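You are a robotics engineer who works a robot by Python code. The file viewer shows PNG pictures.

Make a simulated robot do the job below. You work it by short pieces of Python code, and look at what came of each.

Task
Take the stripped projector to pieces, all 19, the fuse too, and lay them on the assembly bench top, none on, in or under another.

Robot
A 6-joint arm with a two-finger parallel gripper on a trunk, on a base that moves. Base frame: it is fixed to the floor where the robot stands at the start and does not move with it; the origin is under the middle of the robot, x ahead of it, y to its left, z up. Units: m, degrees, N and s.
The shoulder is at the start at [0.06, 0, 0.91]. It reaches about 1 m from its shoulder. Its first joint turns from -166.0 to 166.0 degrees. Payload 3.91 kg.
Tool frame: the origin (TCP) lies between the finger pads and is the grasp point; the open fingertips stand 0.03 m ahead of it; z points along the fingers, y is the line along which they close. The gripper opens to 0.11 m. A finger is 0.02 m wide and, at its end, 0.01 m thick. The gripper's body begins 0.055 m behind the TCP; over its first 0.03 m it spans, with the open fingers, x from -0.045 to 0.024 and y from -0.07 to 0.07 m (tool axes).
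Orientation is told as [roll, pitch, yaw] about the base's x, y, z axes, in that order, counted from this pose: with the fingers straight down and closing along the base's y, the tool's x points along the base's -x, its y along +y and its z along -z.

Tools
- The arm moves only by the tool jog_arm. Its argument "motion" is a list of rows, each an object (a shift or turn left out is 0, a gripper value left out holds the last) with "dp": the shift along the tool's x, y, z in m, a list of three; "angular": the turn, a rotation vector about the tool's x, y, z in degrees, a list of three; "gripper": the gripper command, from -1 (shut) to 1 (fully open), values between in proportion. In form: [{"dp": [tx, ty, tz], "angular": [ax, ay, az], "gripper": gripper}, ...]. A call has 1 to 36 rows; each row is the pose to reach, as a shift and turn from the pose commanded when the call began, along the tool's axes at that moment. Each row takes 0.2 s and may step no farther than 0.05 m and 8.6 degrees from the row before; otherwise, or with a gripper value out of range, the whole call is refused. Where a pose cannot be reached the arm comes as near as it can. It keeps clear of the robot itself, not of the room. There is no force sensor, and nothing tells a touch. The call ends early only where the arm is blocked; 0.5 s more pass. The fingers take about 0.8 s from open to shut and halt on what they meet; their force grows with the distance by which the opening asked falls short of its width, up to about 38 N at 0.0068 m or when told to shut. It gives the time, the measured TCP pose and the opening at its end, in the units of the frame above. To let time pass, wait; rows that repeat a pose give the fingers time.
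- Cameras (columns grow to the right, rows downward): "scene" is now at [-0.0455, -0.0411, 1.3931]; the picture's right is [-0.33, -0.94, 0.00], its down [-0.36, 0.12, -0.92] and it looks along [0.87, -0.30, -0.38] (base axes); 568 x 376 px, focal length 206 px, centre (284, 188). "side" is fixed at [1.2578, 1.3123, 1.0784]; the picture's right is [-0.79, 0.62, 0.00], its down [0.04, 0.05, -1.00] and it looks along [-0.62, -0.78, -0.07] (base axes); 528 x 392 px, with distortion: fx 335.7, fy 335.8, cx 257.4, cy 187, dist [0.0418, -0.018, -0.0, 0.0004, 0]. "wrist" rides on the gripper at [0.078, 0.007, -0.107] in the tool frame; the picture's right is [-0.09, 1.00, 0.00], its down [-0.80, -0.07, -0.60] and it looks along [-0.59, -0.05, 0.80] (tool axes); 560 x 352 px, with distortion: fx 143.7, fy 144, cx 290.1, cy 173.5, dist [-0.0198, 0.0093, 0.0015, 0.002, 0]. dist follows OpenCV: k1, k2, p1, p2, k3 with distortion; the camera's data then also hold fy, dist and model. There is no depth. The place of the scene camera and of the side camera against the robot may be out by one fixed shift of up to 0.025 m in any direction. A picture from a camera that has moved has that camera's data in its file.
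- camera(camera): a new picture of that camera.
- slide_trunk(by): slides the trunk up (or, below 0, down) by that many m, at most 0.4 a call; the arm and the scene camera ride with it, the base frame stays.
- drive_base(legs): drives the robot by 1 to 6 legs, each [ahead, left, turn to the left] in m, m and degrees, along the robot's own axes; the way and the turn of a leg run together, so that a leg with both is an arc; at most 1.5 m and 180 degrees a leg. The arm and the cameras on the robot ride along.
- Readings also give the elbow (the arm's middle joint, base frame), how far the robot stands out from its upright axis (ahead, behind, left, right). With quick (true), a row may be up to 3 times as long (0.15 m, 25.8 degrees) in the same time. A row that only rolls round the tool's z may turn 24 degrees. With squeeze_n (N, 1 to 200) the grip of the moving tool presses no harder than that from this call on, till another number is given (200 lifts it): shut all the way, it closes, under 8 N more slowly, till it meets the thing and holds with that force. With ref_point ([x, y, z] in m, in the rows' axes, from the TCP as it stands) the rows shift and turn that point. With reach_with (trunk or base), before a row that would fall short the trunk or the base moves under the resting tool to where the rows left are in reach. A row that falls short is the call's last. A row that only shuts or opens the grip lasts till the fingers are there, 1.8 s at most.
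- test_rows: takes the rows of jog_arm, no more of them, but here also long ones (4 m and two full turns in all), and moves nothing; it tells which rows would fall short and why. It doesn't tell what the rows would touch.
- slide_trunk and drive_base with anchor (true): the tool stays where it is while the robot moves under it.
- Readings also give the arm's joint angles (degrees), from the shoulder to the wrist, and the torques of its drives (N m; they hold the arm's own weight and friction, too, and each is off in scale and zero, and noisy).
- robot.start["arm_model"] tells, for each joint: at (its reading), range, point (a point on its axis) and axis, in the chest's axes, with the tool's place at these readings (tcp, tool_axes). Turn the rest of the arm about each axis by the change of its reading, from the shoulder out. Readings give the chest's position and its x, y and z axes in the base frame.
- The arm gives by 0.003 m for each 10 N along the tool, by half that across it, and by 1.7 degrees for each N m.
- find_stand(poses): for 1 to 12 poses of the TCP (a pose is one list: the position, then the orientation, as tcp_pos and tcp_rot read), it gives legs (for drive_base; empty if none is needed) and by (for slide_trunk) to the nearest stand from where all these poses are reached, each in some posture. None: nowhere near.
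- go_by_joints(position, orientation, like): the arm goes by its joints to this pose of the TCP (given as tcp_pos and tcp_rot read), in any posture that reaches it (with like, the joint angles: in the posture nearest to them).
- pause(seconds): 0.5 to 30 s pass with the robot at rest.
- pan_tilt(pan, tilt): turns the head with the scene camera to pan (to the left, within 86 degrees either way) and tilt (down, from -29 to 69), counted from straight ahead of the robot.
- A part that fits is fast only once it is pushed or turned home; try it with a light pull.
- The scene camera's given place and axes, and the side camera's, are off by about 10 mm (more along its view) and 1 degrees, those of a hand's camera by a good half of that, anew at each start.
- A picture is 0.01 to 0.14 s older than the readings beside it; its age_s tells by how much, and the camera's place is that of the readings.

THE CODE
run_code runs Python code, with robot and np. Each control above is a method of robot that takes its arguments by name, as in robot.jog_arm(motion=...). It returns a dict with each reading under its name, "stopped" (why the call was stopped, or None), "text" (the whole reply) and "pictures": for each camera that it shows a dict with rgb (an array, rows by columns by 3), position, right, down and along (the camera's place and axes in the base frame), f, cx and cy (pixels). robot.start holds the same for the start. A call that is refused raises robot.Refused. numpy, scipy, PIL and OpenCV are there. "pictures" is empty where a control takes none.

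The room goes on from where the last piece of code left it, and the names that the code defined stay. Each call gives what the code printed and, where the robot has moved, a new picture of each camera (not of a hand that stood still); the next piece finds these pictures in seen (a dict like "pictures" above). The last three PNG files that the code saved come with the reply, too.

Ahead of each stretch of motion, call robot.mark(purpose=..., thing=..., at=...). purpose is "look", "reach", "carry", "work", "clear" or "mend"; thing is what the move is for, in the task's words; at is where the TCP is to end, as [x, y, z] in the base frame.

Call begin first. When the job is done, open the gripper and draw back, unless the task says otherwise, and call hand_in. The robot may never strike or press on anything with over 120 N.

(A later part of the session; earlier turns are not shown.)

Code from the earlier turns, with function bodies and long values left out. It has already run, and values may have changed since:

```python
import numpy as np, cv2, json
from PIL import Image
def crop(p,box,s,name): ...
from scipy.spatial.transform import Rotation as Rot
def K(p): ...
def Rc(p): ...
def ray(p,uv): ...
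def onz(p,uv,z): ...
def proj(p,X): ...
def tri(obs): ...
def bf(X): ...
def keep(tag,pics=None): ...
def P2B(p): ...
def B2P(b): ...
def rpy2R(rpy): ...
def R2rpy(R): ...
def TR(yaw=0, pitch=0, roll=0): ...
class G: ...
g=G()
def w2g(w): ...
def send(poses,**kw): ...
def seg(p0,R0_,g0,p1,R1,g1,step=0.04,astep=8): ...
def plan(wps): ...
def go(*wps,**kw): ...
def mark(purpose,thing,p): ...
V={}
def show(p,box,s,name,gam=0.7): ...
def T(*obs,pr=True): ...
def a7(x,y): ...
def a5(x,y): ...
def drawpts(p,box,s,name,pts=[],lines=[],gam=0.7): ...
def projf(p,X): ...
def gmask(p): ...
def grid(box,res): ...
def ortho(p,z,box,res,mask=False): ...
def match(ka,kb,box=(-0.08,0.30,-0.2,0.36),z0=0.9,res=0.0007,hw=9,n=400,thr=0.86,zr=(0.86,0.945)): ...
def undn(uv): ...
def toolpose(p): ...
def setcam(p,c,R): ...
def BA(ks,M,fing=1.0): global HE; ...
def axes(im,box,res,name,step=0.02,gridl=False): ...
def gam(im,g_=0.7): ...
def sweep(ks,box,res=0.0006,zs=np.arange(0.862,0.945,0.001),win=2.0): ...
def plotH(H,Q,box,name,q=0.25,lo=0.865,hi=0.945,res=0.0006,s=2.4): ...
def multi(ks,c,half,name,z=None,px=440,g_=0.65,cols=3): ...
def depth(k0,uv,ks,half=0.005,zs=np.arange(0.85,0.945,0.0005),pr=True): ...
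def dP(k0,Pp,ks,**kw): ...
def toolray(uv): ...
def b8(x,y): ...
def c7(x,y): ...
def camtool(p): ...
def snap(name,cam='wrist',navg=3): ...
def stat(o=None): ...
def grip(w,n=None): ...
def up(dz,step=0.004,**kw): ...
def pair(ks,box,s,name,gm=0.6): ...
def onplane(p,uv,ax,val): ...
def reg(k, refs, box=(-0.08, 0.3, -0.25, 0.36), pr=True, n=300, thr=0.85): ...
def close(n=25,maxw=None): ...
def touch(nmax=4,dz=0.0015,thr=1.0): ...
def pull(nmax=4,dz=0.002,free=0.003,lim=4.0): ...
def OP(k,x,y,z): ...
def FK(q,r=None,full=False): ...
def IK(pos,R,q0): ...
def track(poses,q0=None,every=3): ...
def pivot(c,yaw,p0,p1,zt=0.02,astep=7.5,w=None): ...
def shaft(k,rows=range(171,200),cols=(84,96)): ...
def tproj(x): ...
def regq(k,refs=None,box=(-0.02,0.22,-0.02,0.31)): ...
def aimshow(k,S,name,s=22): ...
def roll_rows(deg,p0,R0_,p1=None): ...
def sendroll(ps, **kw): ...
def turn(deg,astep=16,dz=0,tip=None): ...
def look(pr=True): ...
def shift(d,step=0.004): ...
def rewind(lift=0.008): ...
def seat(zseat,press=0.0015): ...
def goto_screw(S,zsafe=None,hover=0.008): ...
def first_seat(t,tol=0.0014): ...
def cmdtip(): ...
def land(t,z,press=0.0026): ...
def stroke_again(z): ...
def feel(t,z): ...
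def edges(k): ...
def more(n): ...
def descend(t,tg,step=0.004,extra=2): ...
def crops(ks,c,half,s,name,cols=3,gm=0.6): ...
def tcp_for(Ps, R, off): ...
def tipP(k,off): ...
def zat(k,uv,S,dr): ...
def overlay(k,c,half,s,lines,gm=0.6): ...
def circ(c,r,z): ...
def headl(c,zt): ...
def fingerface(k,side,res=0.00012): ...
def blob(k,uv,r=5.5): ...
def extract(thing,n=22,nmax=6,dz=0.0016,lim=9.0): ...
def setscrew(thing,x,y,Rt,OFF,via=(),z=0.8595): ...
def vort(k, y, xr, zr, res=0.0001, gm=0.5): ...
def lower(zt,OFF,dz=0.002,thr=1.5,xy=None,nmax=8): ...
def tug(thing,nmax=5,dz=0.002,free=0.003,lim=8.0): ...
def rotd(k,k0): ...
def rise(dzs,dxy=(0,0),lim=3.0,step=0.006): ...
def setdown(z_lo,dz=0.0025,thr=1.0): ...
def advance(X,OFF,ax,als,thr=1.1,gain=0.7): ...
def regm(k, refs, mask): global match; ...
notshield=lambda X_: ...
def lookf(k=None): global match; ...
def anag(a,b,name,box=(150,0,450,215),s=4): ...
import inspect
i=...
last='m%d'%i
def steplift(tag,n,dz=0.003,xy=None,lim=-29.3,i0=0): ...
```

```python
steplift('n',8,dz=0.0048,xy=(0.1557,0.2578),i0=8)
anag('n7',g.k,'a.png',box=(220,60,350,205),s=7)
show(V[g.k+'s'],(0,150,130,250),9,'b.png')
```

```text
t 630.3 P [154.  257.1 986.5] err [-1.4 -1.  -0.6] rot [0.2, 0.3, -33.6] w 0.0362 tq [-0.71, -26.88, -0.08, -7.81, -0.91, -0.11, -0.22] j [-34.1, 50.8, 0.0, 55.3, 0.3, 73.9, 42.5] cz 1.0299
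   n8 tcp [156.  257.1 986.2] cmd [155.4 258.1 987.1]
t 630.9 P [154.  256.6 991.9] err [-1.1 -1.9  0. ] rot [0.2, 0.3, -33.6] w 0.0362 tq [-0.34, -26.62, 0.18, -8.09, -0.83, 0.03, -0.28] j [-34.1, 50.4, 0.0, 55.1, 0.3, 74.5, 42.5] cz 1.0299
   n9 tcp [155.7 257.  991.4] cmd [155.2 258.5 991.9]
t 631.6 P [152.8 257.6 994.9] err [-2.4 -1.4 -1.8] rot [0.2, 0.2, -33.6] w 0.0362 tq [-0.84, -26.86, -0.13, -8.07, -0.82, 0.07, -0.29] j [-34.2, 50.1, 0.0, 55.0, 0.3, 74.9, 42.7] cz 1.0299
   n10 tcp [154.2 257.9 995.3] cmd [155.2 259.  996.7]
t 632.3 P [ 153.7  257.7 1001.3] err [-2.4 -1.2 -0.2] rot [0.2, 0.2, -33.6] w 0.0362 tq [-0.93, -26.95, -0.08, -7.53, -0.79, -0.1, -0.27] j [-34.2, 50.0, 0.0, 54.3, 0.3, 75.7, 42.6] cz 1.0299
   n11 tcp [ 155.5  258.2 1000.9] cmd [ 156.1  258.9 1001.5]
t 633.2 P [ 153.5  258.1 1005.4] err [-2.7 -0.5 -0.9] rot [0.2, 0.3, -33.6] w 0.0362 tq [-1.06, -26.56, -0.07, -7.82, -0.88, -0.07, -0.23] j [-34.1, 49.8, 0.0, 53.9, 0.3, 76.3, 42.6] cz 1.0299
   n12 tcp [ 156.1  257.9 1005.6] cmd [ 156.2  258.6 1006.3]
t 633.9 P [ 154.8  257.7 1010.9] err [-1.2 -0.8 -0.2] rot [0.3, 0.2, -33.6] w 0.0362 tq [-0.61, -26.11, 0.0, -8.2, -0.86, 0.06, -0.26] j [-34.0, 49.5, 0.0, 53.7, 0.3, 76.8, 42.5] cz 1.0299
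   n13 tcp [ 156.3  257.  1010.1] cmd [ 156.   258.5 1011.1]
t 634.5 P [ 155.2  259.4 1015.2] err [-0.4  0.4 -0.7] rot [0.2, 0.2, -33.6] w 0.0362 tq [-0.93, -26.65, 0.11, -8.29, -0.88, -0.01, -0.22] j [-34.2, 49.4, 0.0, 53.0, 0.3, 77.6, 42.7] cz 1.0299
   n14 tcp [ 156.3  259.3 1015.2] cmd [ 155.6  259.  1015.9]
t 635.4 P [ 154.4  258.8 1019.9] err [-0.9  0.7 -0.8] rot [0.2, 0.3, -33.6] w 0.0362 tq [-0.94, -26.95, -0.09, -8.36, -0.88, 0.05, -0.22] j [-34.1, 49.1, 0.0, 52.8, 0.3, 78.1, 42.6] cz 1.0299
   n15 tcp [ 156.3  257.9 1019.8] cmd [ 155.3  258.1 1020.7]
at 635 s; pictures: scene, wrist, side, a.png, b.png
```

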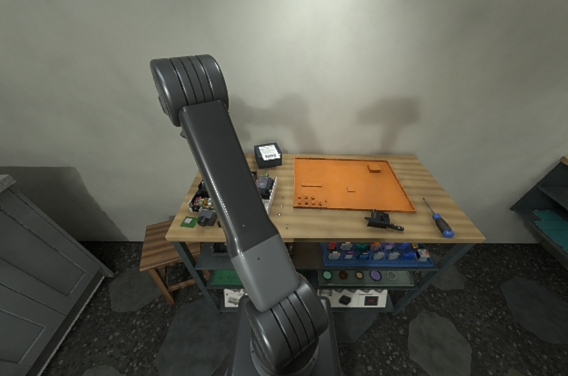

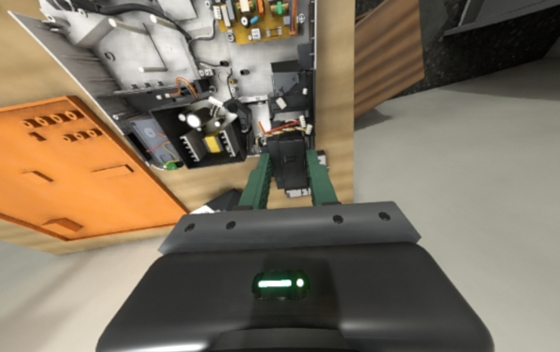

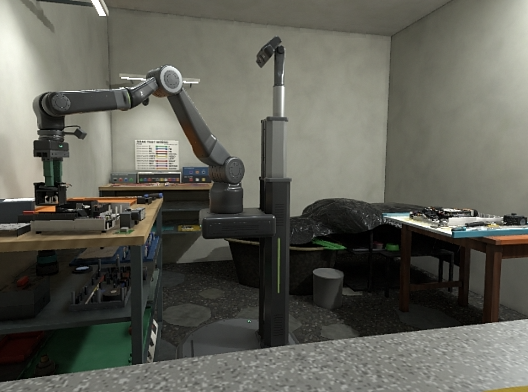

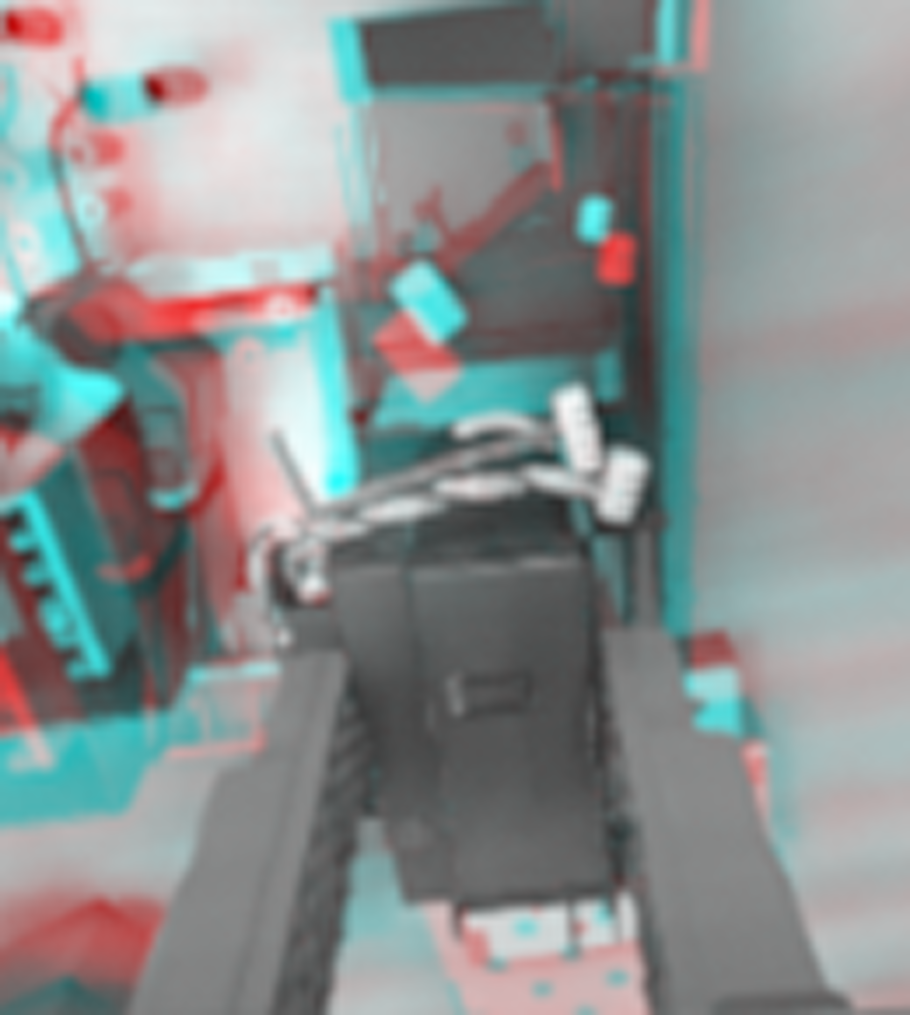

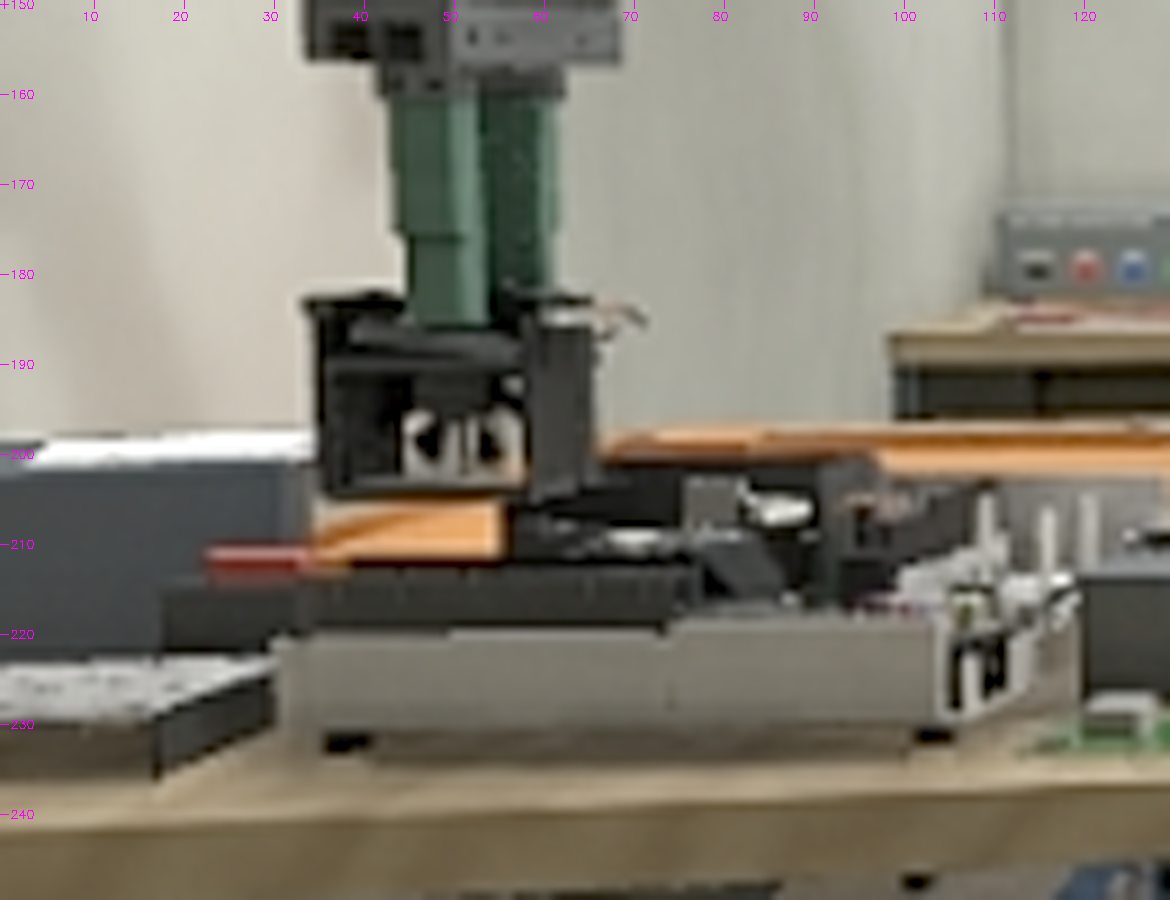

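```python
snap('sc1','scene',4)
ks=[k for k in V if 'tcp' in V[k]]
for k in ks:
    c=B2P(V[k]['position'])
    if c[2]>1.09 and (c[0]>0.15 or c[1]<0.0): print(k,(c*1000).round(),end='; ')
multi(['sc1'],(0.22,-0.15,0.852),(0.36,0.58),'a.png',px=1400,cols=1)
multi(['n15','k5'],(0.26,0.08,0.852),(0.16,0.2),'b.png',px=700,cols=2)
```

```text
l6 [ 191.  198. 1094.]; v1 [ 146. -201. 1095.]; t41 [ 167.  144. 1182.]; t45 [ 164.  142. 1183.]; t49 [ 166.  145. 1186.]; t53 [ 166.  144. 1185.]; t56 [ 165.  141. 1183.]; t59 [ 165.  144. 1183.]; t62 [ 166.  142. 1184.]; t63 [ 185.  293. 1185.]; t64 [ 184.  295. 1178.]; t66 [ 208.  264. 1177.]; t67 [ 185.  296. 1182.]; t68 [ 184.  295. 1179.]; t69 [ 208.  263. 1178.]; t70 [ 184.  297. 1183.]; t71 [ 185.  296. 1180.]; t72 [ 207.  262. 1178.]; t73 [ 184.  296. 1182.]; t74 [ 184.  295. 1181.]; t75 [ 185.  295. 1181.]; t76 [ 184.  296. 1180.]; t77 [ 185.  296. 1182.]; t78 [ 184.  297. 1179.]; t79 [ 184.  297. 1181.]; t80 [ 186.  297. 1179.]; t82 [ 209.  264. 1178.]; t83 [ 186.  297. 1184.]; t84 [ 185.  297. 1179.]; t85 [ 209.  265. 1178.]; t86 [ 214.  295. 1182.]; t87 [ 216.  294. 1176.]; t88 [ 241.  262. 1175.]; t89 [ 216.  295. 1181.]; t90 [ 216.  296. 1177.]; t91 [ 241.  262. 1176.]; t92 [ 216.  295. 1180.]; t93 [ 215.  296. 1177.]; t94 [ 241.  262. 1177.]; t95 [ 215.  295. 1181.]; t96 [ 216.  296. 1178.]; t97 [ 239.  262. 1178.]; f1 [ 150.  136. 1096.]; t181 [ 141.  -17. 1096.];
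at 635 s; pictures: a.png, b.png
```

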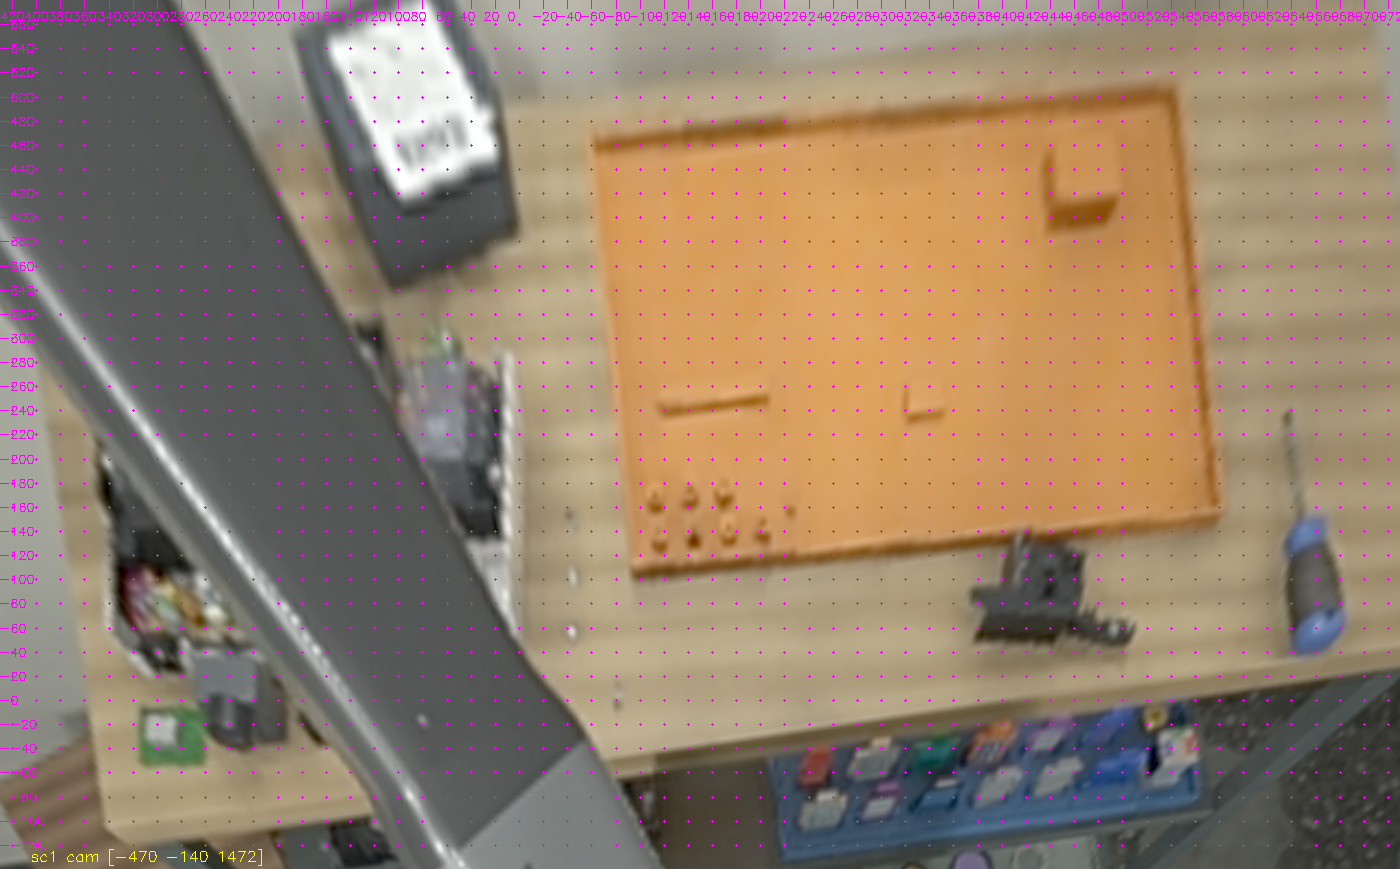

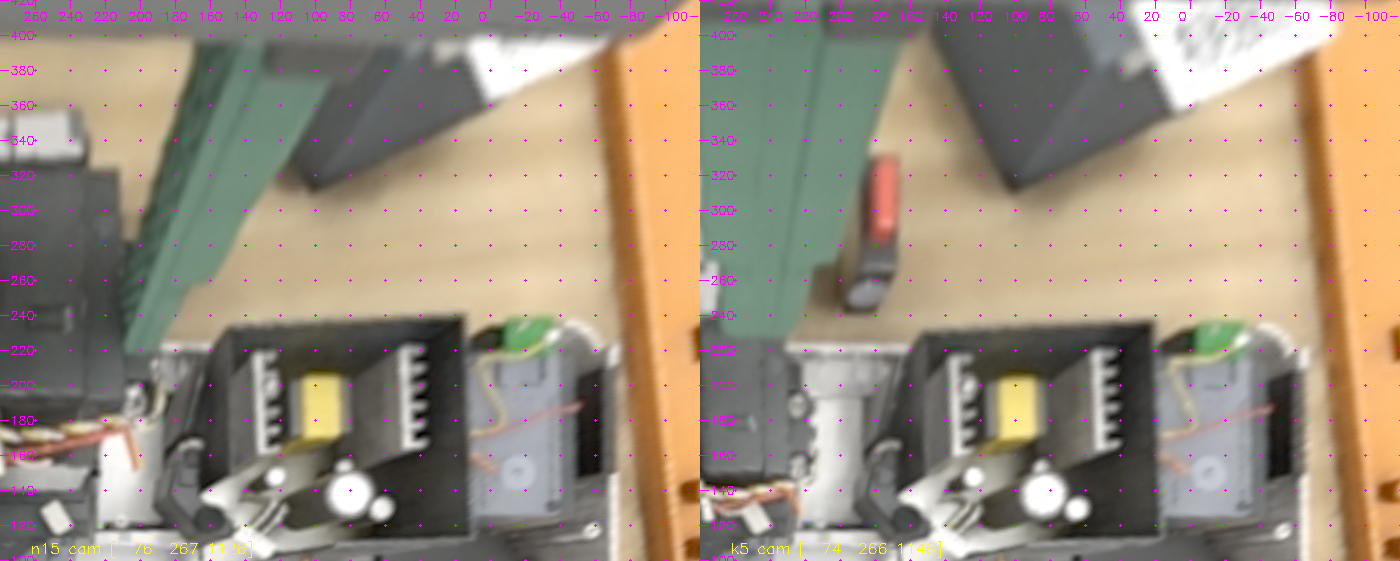

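```python
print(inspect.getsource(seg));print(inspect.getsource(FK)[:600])
def rows_of(poses):
    return [{'dp':[float(x) for x in g.R.T@(p-g.pos)],'angular':[float(x) for x in Rot.from_matrix(g.R.T@R).as_rotvec(degrees=True)],'gripper':float(gr)} for p,R,gr in poses]
def lay(th,h=0.008):
    t=np.radians(th);return {'p':(0.261,0.060-0.055*th/77,0.852+h+0.083*np.cos(t)+0.036*np.sin(t)),'R':TR(-90,th),'step':0.02,'astep':6}
W1=[{'p':(0.160,0.250,1.036),'step':0.012},{'p':(0.215,0.150,1.040),'R':TR(-50),'step':0.025,'astep':7},{'p':(0.255,0.075,1.015),'R':TR(-85),'step':0.025,'astep':7},{'p':(0.261,0.058,0.975),'R':TR(-90,4),'step':0.02}]
W2=[lay(15,0.010),lay(30),lay(45),lay(60),lay(77)]
ps=plan(W1+W2);print(len(ps))
print(robot.test_rows(motion=rows_of(ps))['text'])
for w in W2: print(np.round(w['p'],4), (B2P(P2B(np.array(w['p']))-0.2*w['R'][:,2])).round(3), (B2P(P2B(np.array(w['p']))+w['R']@np.array([0.078,0,-0.107]))).round(3))
```

```text
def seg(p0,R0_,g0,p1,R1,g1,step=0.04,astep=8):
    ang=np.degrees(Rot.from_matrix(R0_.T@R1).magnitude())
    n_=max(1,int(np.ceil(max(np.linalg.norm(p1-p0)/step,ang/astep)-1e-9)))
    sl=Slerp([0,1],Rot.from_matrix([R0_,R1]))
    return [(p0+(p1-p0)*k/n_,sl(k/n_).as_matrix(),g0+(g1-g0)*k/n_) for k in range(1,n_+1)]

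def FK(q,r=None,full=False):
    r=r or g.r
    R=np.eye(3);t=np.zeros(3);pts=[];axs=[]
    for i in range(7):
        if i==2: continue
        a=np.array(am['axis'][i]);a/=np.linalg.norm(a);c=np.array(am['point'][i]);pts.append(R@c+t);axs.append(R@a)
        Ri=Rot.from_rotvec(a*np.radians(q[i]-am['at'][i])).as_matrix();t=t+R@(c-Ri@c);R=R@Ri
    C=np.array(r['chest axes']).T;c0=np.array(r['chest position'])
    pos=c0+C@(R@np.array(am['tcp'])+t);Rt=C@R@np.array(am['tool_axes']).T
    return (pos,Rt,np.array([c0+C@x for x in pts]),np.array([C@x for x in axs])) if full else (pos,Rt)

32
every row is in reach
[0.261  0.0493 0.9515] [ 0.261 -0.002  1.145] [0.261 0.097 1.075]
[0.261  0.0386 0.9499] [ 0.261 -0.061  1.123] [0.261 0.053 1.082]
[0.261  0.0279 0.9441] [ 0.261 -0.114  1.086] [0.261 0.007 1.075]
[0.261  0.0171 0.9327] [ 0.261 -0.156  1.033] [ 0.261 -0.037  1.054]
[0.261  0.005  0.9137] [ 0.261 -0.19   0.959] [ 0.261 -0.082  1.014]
at 635 s; pictures: scene, wrist, side
```

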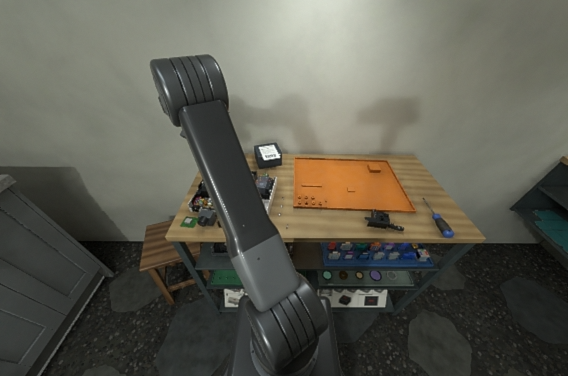

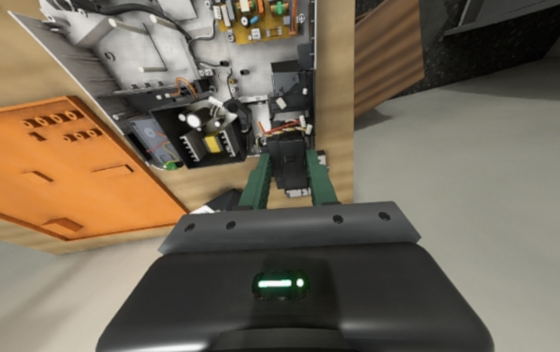

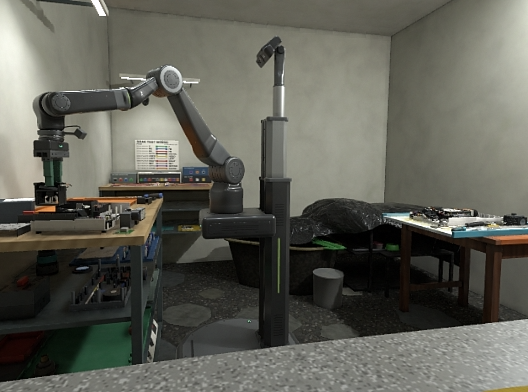

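```python
mark('carry','fan housing',W2[-1]['p'])
go(*W1[:3])
snap('p1');snap('p1s','side',4);snap('p1c','scene',5)
show(V['p1'],(200,40,380,210),6,'a.png')
uv=projf(V['p1c'],P2B(np.array([0.255,0.075,0.96]))).astype(int);print(uv)
show(V['p1c'],(uv[0]-35,uv[1]-30,uv[0]+35,uv[1]+40),12,'b.png')
show(V['p1s'],(20,150,150,250),9,'c.png')
```

```text
t 638.9 P [ 254.2   74.2 1015.5] err [-0.8 -0.8  0.5] rot [-0.1, -0.2, -118.8] w 0.0362 tq [-0.91, -26.52, -0.37, -8.46, -0.89, -0.03, -0.3] j [-15.4, 49.8, 0.0, 52.2, -0.1, 78.1, 109.1] cz 1.0292
[259 160]
at 639 s; pictures: scene, wrist, side, a.png, b.png, c.png
```

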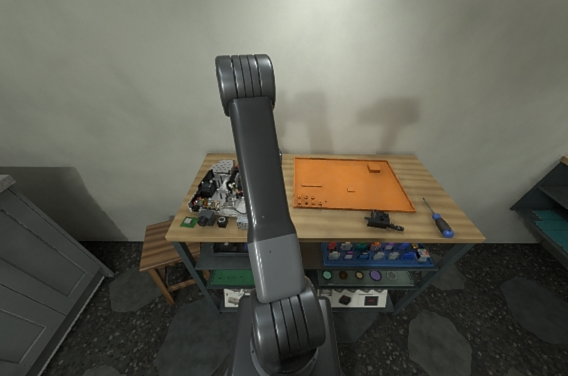

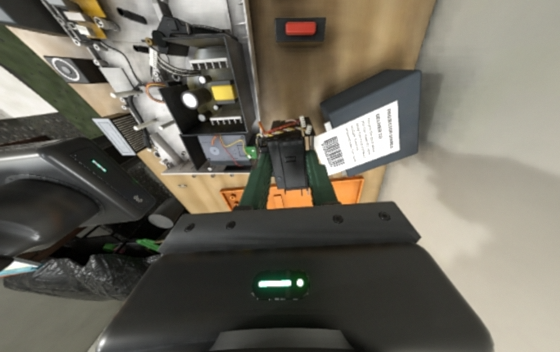

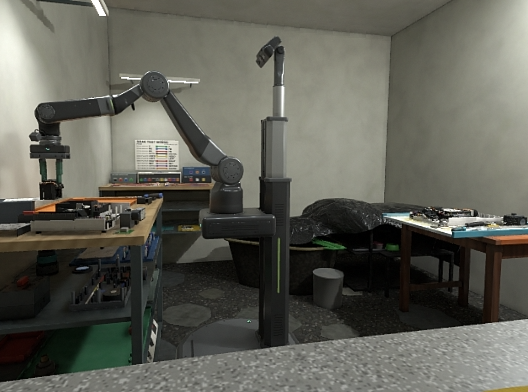

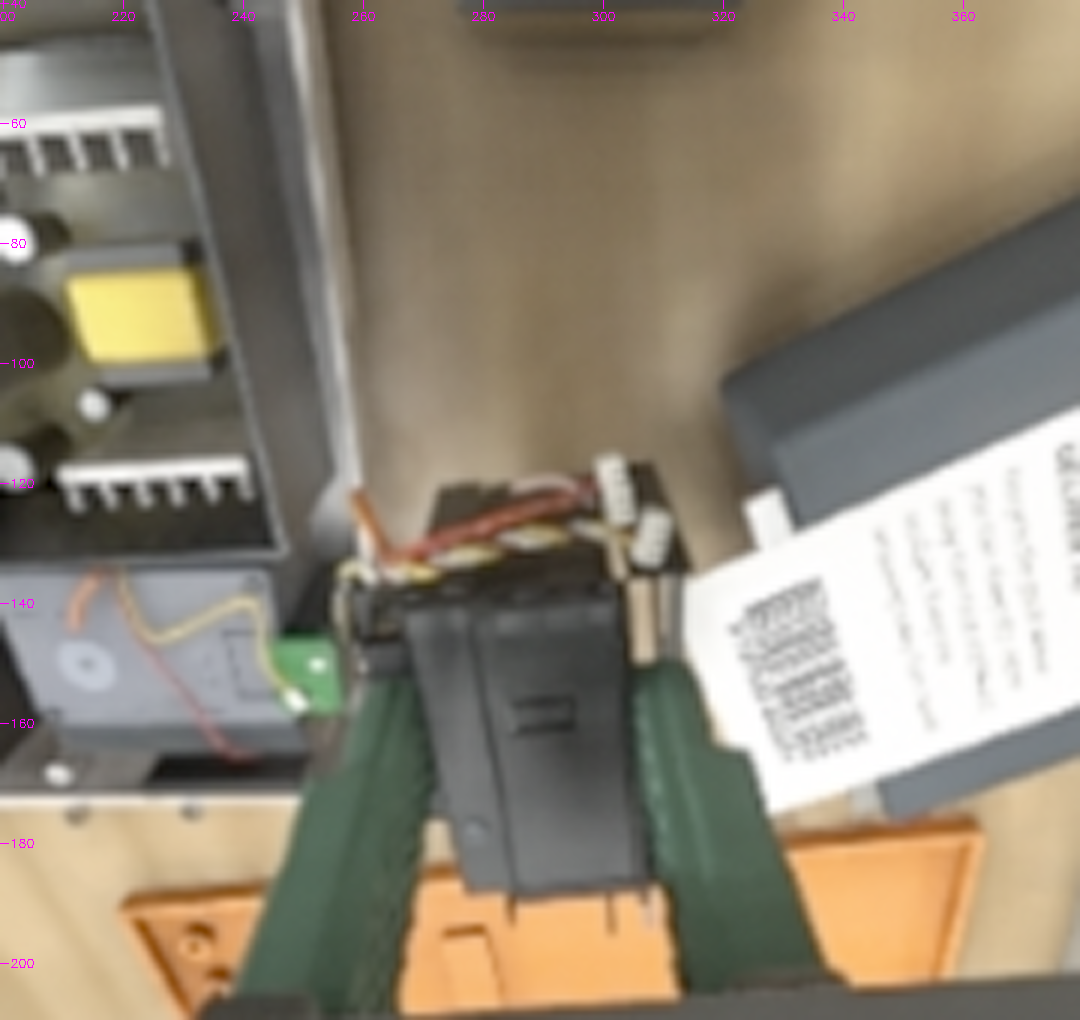

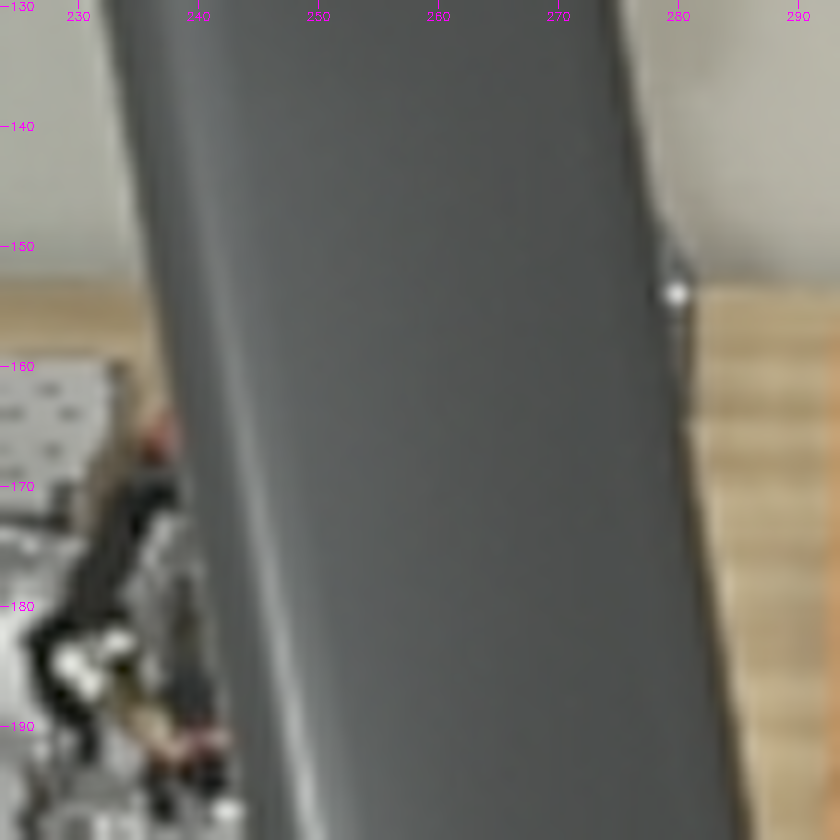

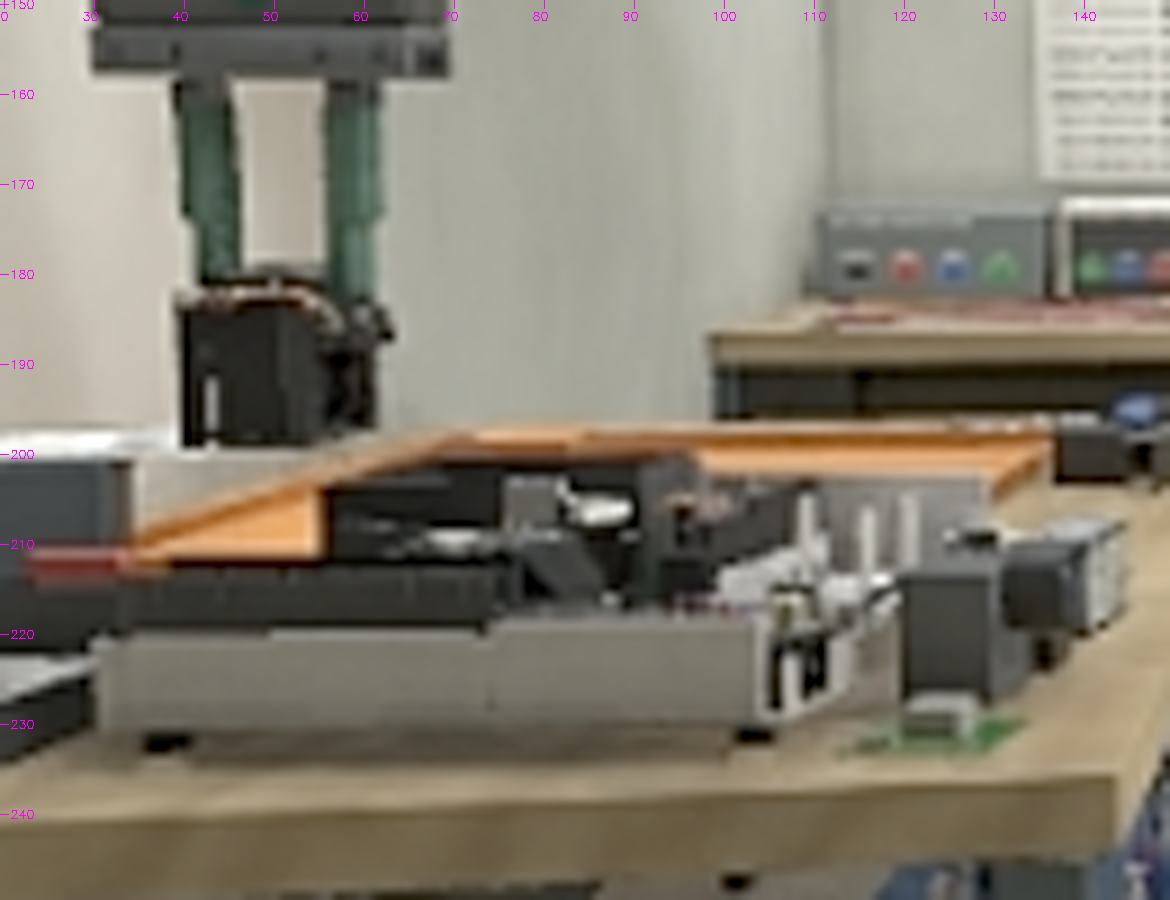

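```python
snap('p1',navg=8)
ims=[cv2.resize(gam(V[k]['rgb'][125:175,248:285],0.45),None,fx=12,fy=12,interpolation=cv2.INTER_CUBIC) for k in ['n7','n15','p1']]
Image.fromarray(np.hstack(ims)).save('a.png')
show(V['p1'],(100,0,280,200),6,'b.png')
snap('p1s','side',8);show(V['p1s'],(32,170,72,205),24,'c.png',gam=0.45)
```

```text
at 639 s; pictures: a.png, b.png, c.png
```

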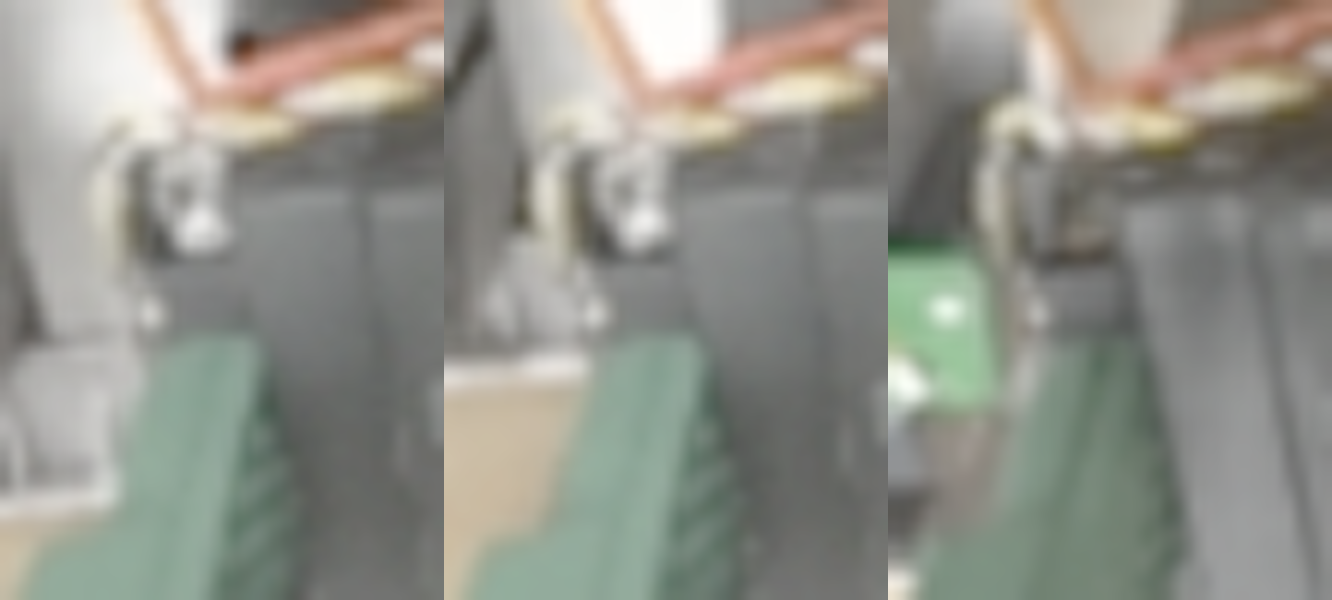

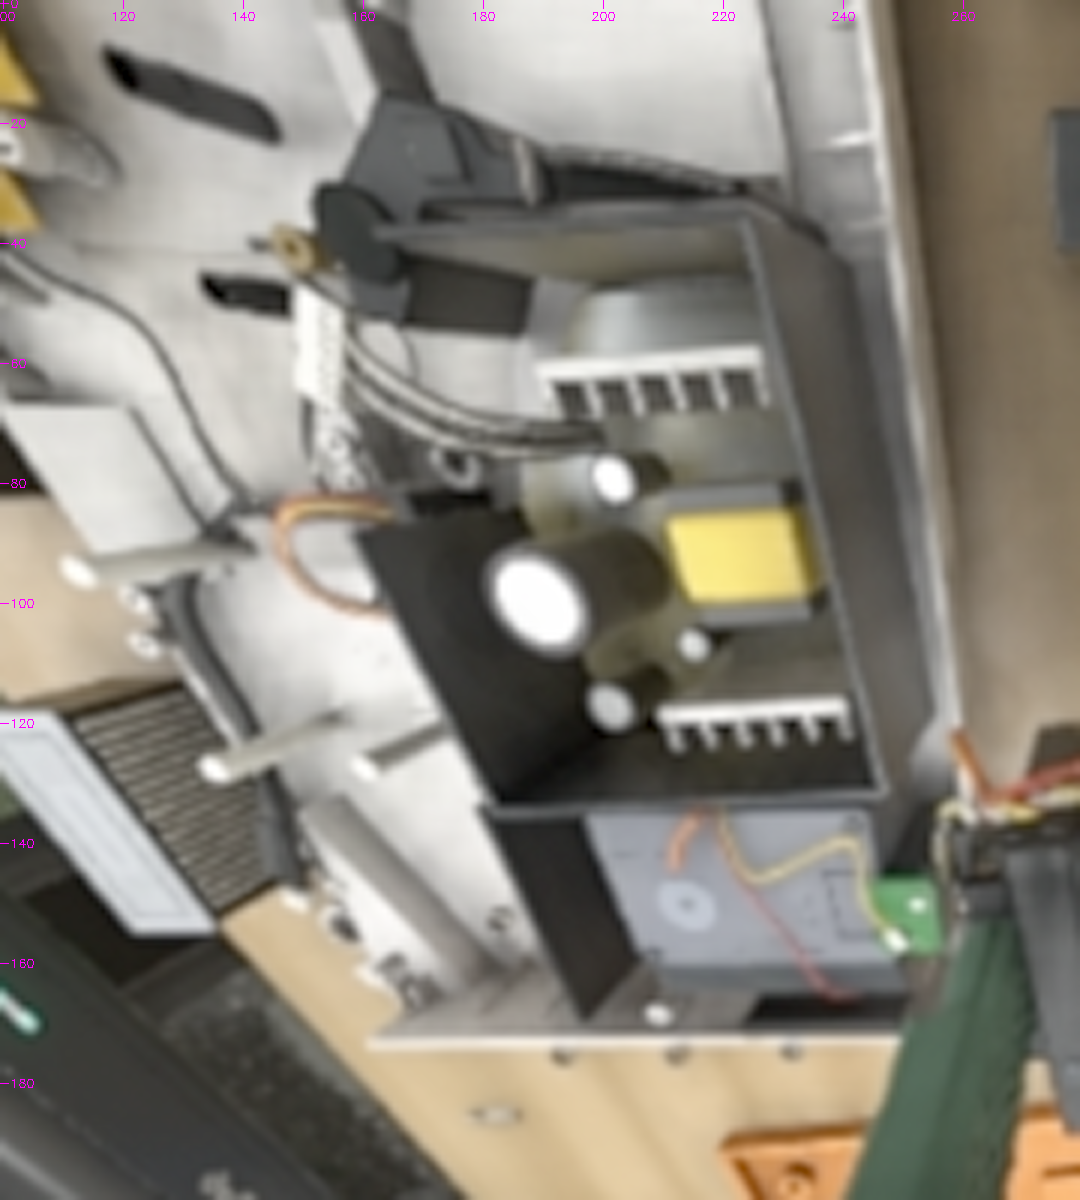

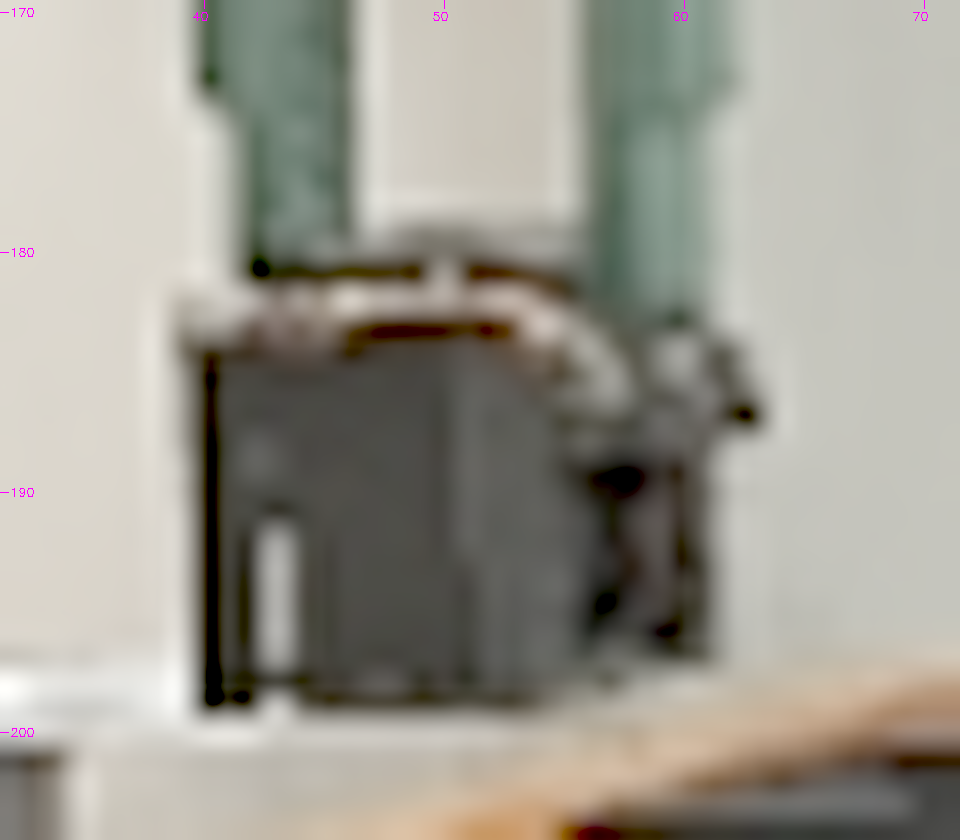

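```python
go(W1[3],*W2[:3])
snap('p2',navg=4);snap('p2s','side',4);snap('p2c','scene',5)
show(V['p2'],(200,40,380,210),6,'a.png')
uv=projf(V['p2c'],P2B(np.array([0.26,0.05,0.89]))).astype(int);print(uv)
show(V['p2c'],(uv[0]-35,uv[1]-30,uv[0]+35,uv[1]+40),12,'b.png')
```

```text
t 641.6 P [258.3  24.4 943.3] err [-2.7 -3.5 -0.8] rot [-0.1, 45.2, -123.6] w 0.0359 tq [-0.27, -26.53, 0.12, -8.53, 0.61, -0.91, -0.18] j [4.0, 54.5, 0.0, 58.6, 48.3, 71.0, 76.0] cz 1.0295
[265 172]
at 642 s; pictures: scene, wrist, side, a.png, b.png
```

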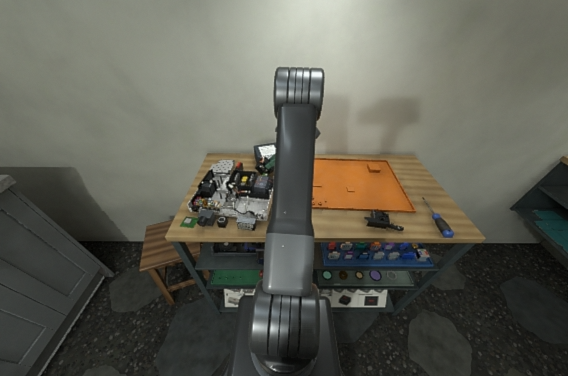

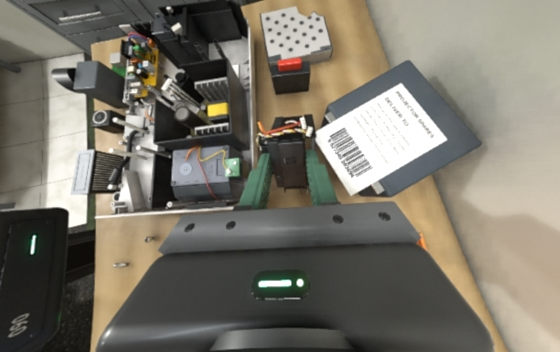

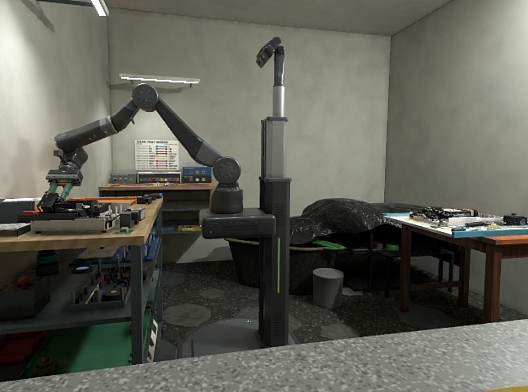

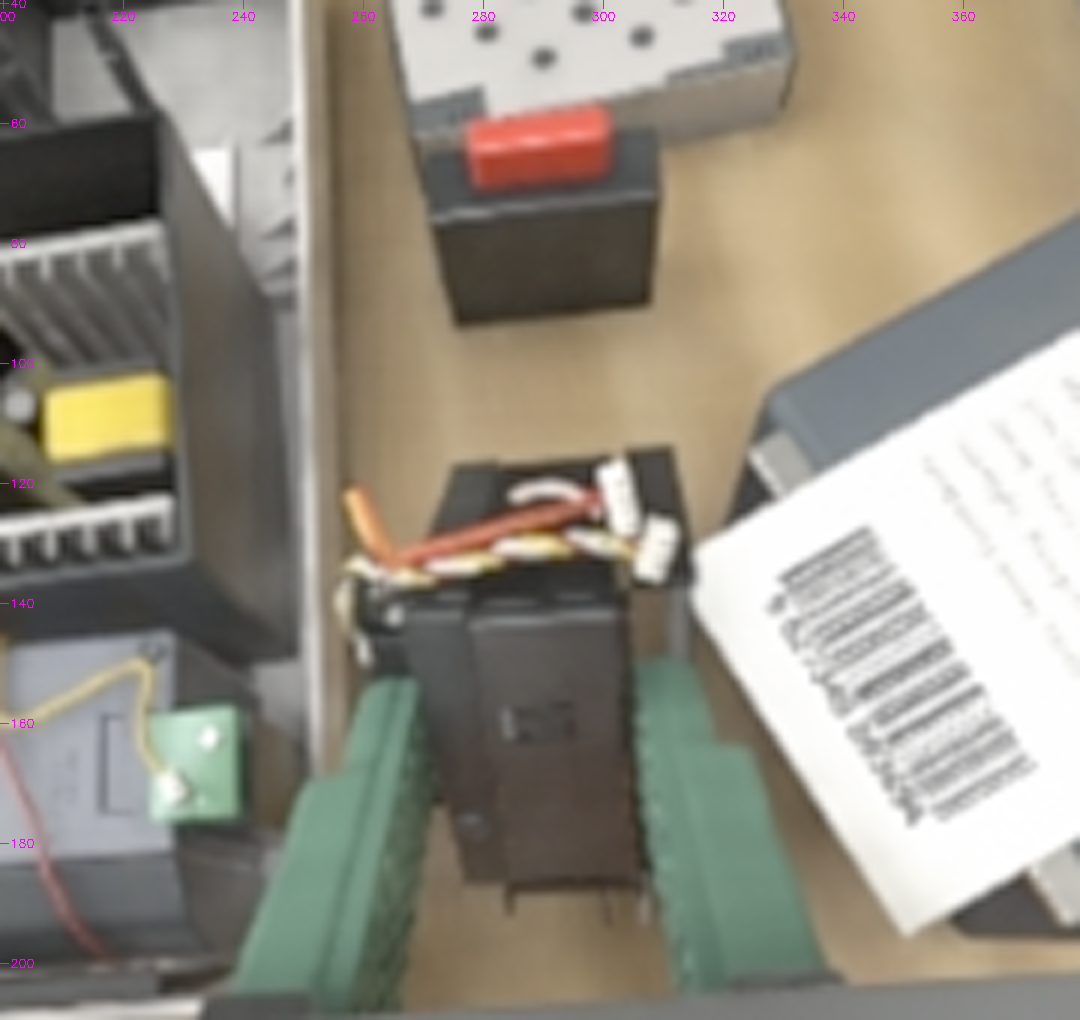

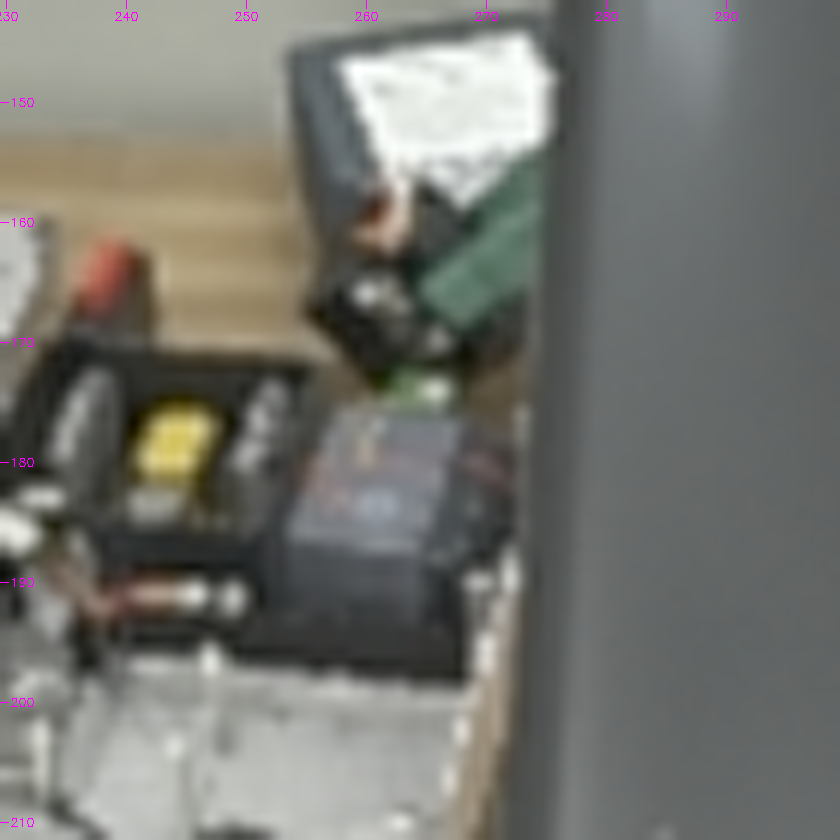

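```python
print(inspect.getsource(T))
for a,b in [((314,136),(314.8,132.5)),((327.5,174.5),(350.5,194.5))]:
    X_,e=tri([(V['p1'],np.array(a)),(V['p2'],np.array(b))]);print((B2P(X_)*1000).round(1),e)
for k,uv in [('p1',(320,103.5)),('p2',(275.5,93)),('p2',(307.5,90))]:
    print(k,uv,onplane(V[k],uv,0.852))
print(B2P(camtool(V['p2'])[0]))
```

```text
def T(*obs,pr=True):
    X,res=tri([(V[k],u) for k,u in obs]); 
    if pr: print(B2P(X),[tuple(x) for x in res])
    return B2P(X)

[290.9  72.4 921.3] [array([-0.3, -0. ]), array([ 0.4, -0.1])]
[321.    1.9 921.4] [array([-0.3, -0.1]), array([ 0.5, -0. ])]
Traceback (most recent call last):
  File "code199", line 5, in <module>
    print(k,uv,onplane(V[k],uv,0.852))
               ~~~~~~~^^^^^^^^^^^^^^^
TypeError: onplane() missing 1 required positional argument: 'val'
at 642 s; pictures: none, as the robot has not moved
```

```python
mark('carry','fan housing',(0.266,-0.060,0.907))
go({'p':(0.263,-0.018,0.934),'R':TR(-90,60),'step':0.02,'astep':6},{'p':(0.266,-0.060,0.917),'R':TR(-90,75),'step':0.018,'astep':6})
snap('p3',navg=4)
print(setdown(0.901,dz=0.0025,thr=0.9))
snap('p4',navg=4);snap('p4c','scene',5)
pair(['p3','p4'],(220,70,360,210),5,'a.png')
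uv=projf(V['p4c'],P2B(np.array([0.26,-0.02,0.89]))).astype(int);print(uv)
show(V['p4c'],(uv[0]-35,uv[1]-30,uv[0]+35,uv[1]+40),12,'b.png')
```

```text
t 643.8 P [263.8 -62.  914.7] err [-2.2 -2.  -2.3] rot [0.2, 75.1, -123.4] w 0.0361 tq [-0.67, -29.61, 0.01, -5.86, 1.01, 0.58, -0.28] j [18.9, 66.8, 0.0, 53.1, 72.0, 91.2, 58.4] cz 1.0287
t 644.6 P [263.5 -62.8 911.9] err [-2.5 -2.8 -2.6] rot [0.5, 75.2, -123.4] w 0.0361 tq [-0.56, -28.7, 0.1, -6.44, 0.95, 0.73, -0.22] j [18.9, 67.1, 0.0, 53.0, 72.0, 91.1, 58.2] cz 1.0287
t 645.0 P [261.8 -62.  910.5] err [-4.2 -2.  -1.5] rot [0.2, 75.1, -123.4] w 0.0361 tq [-0.9, -28.73, -0.17, -5.92, 1.1, 0.63, -0.24] j [18.9, 67.2, 0.0, 53.0, 72.0, 91.1, 58.1] cz 1.0287
t 645.7 P [263.1 -60.8 907.1] err [-2.9 -0.8 -2.4] rot [0.2, 75.1, -123.4] w 0.0361 tq [-0.7, -29.81, -0.28, -5.96, 1.08, 0.59, -0.27] j [18.8, 67.5, 0.0, 52.9, 72.0, 90.9, 57.9] cz 1.0287
t 646.0 P [263.  -60.  905.1] err [-3.   0.  -1.9] rot [0.6, 75.1, -123.2] w 0.0361 tq [-0.55, -27.57, -0.03, -6.07, 0.67, 0.45, -0.25] j [18.8, 67.7, 0.0, 52.9, 72.1, 90.9, 57.7] cz 1.0287
True
[280 174]
at 646 s; pictures: scene, wrist, side, a.png, b.png
```

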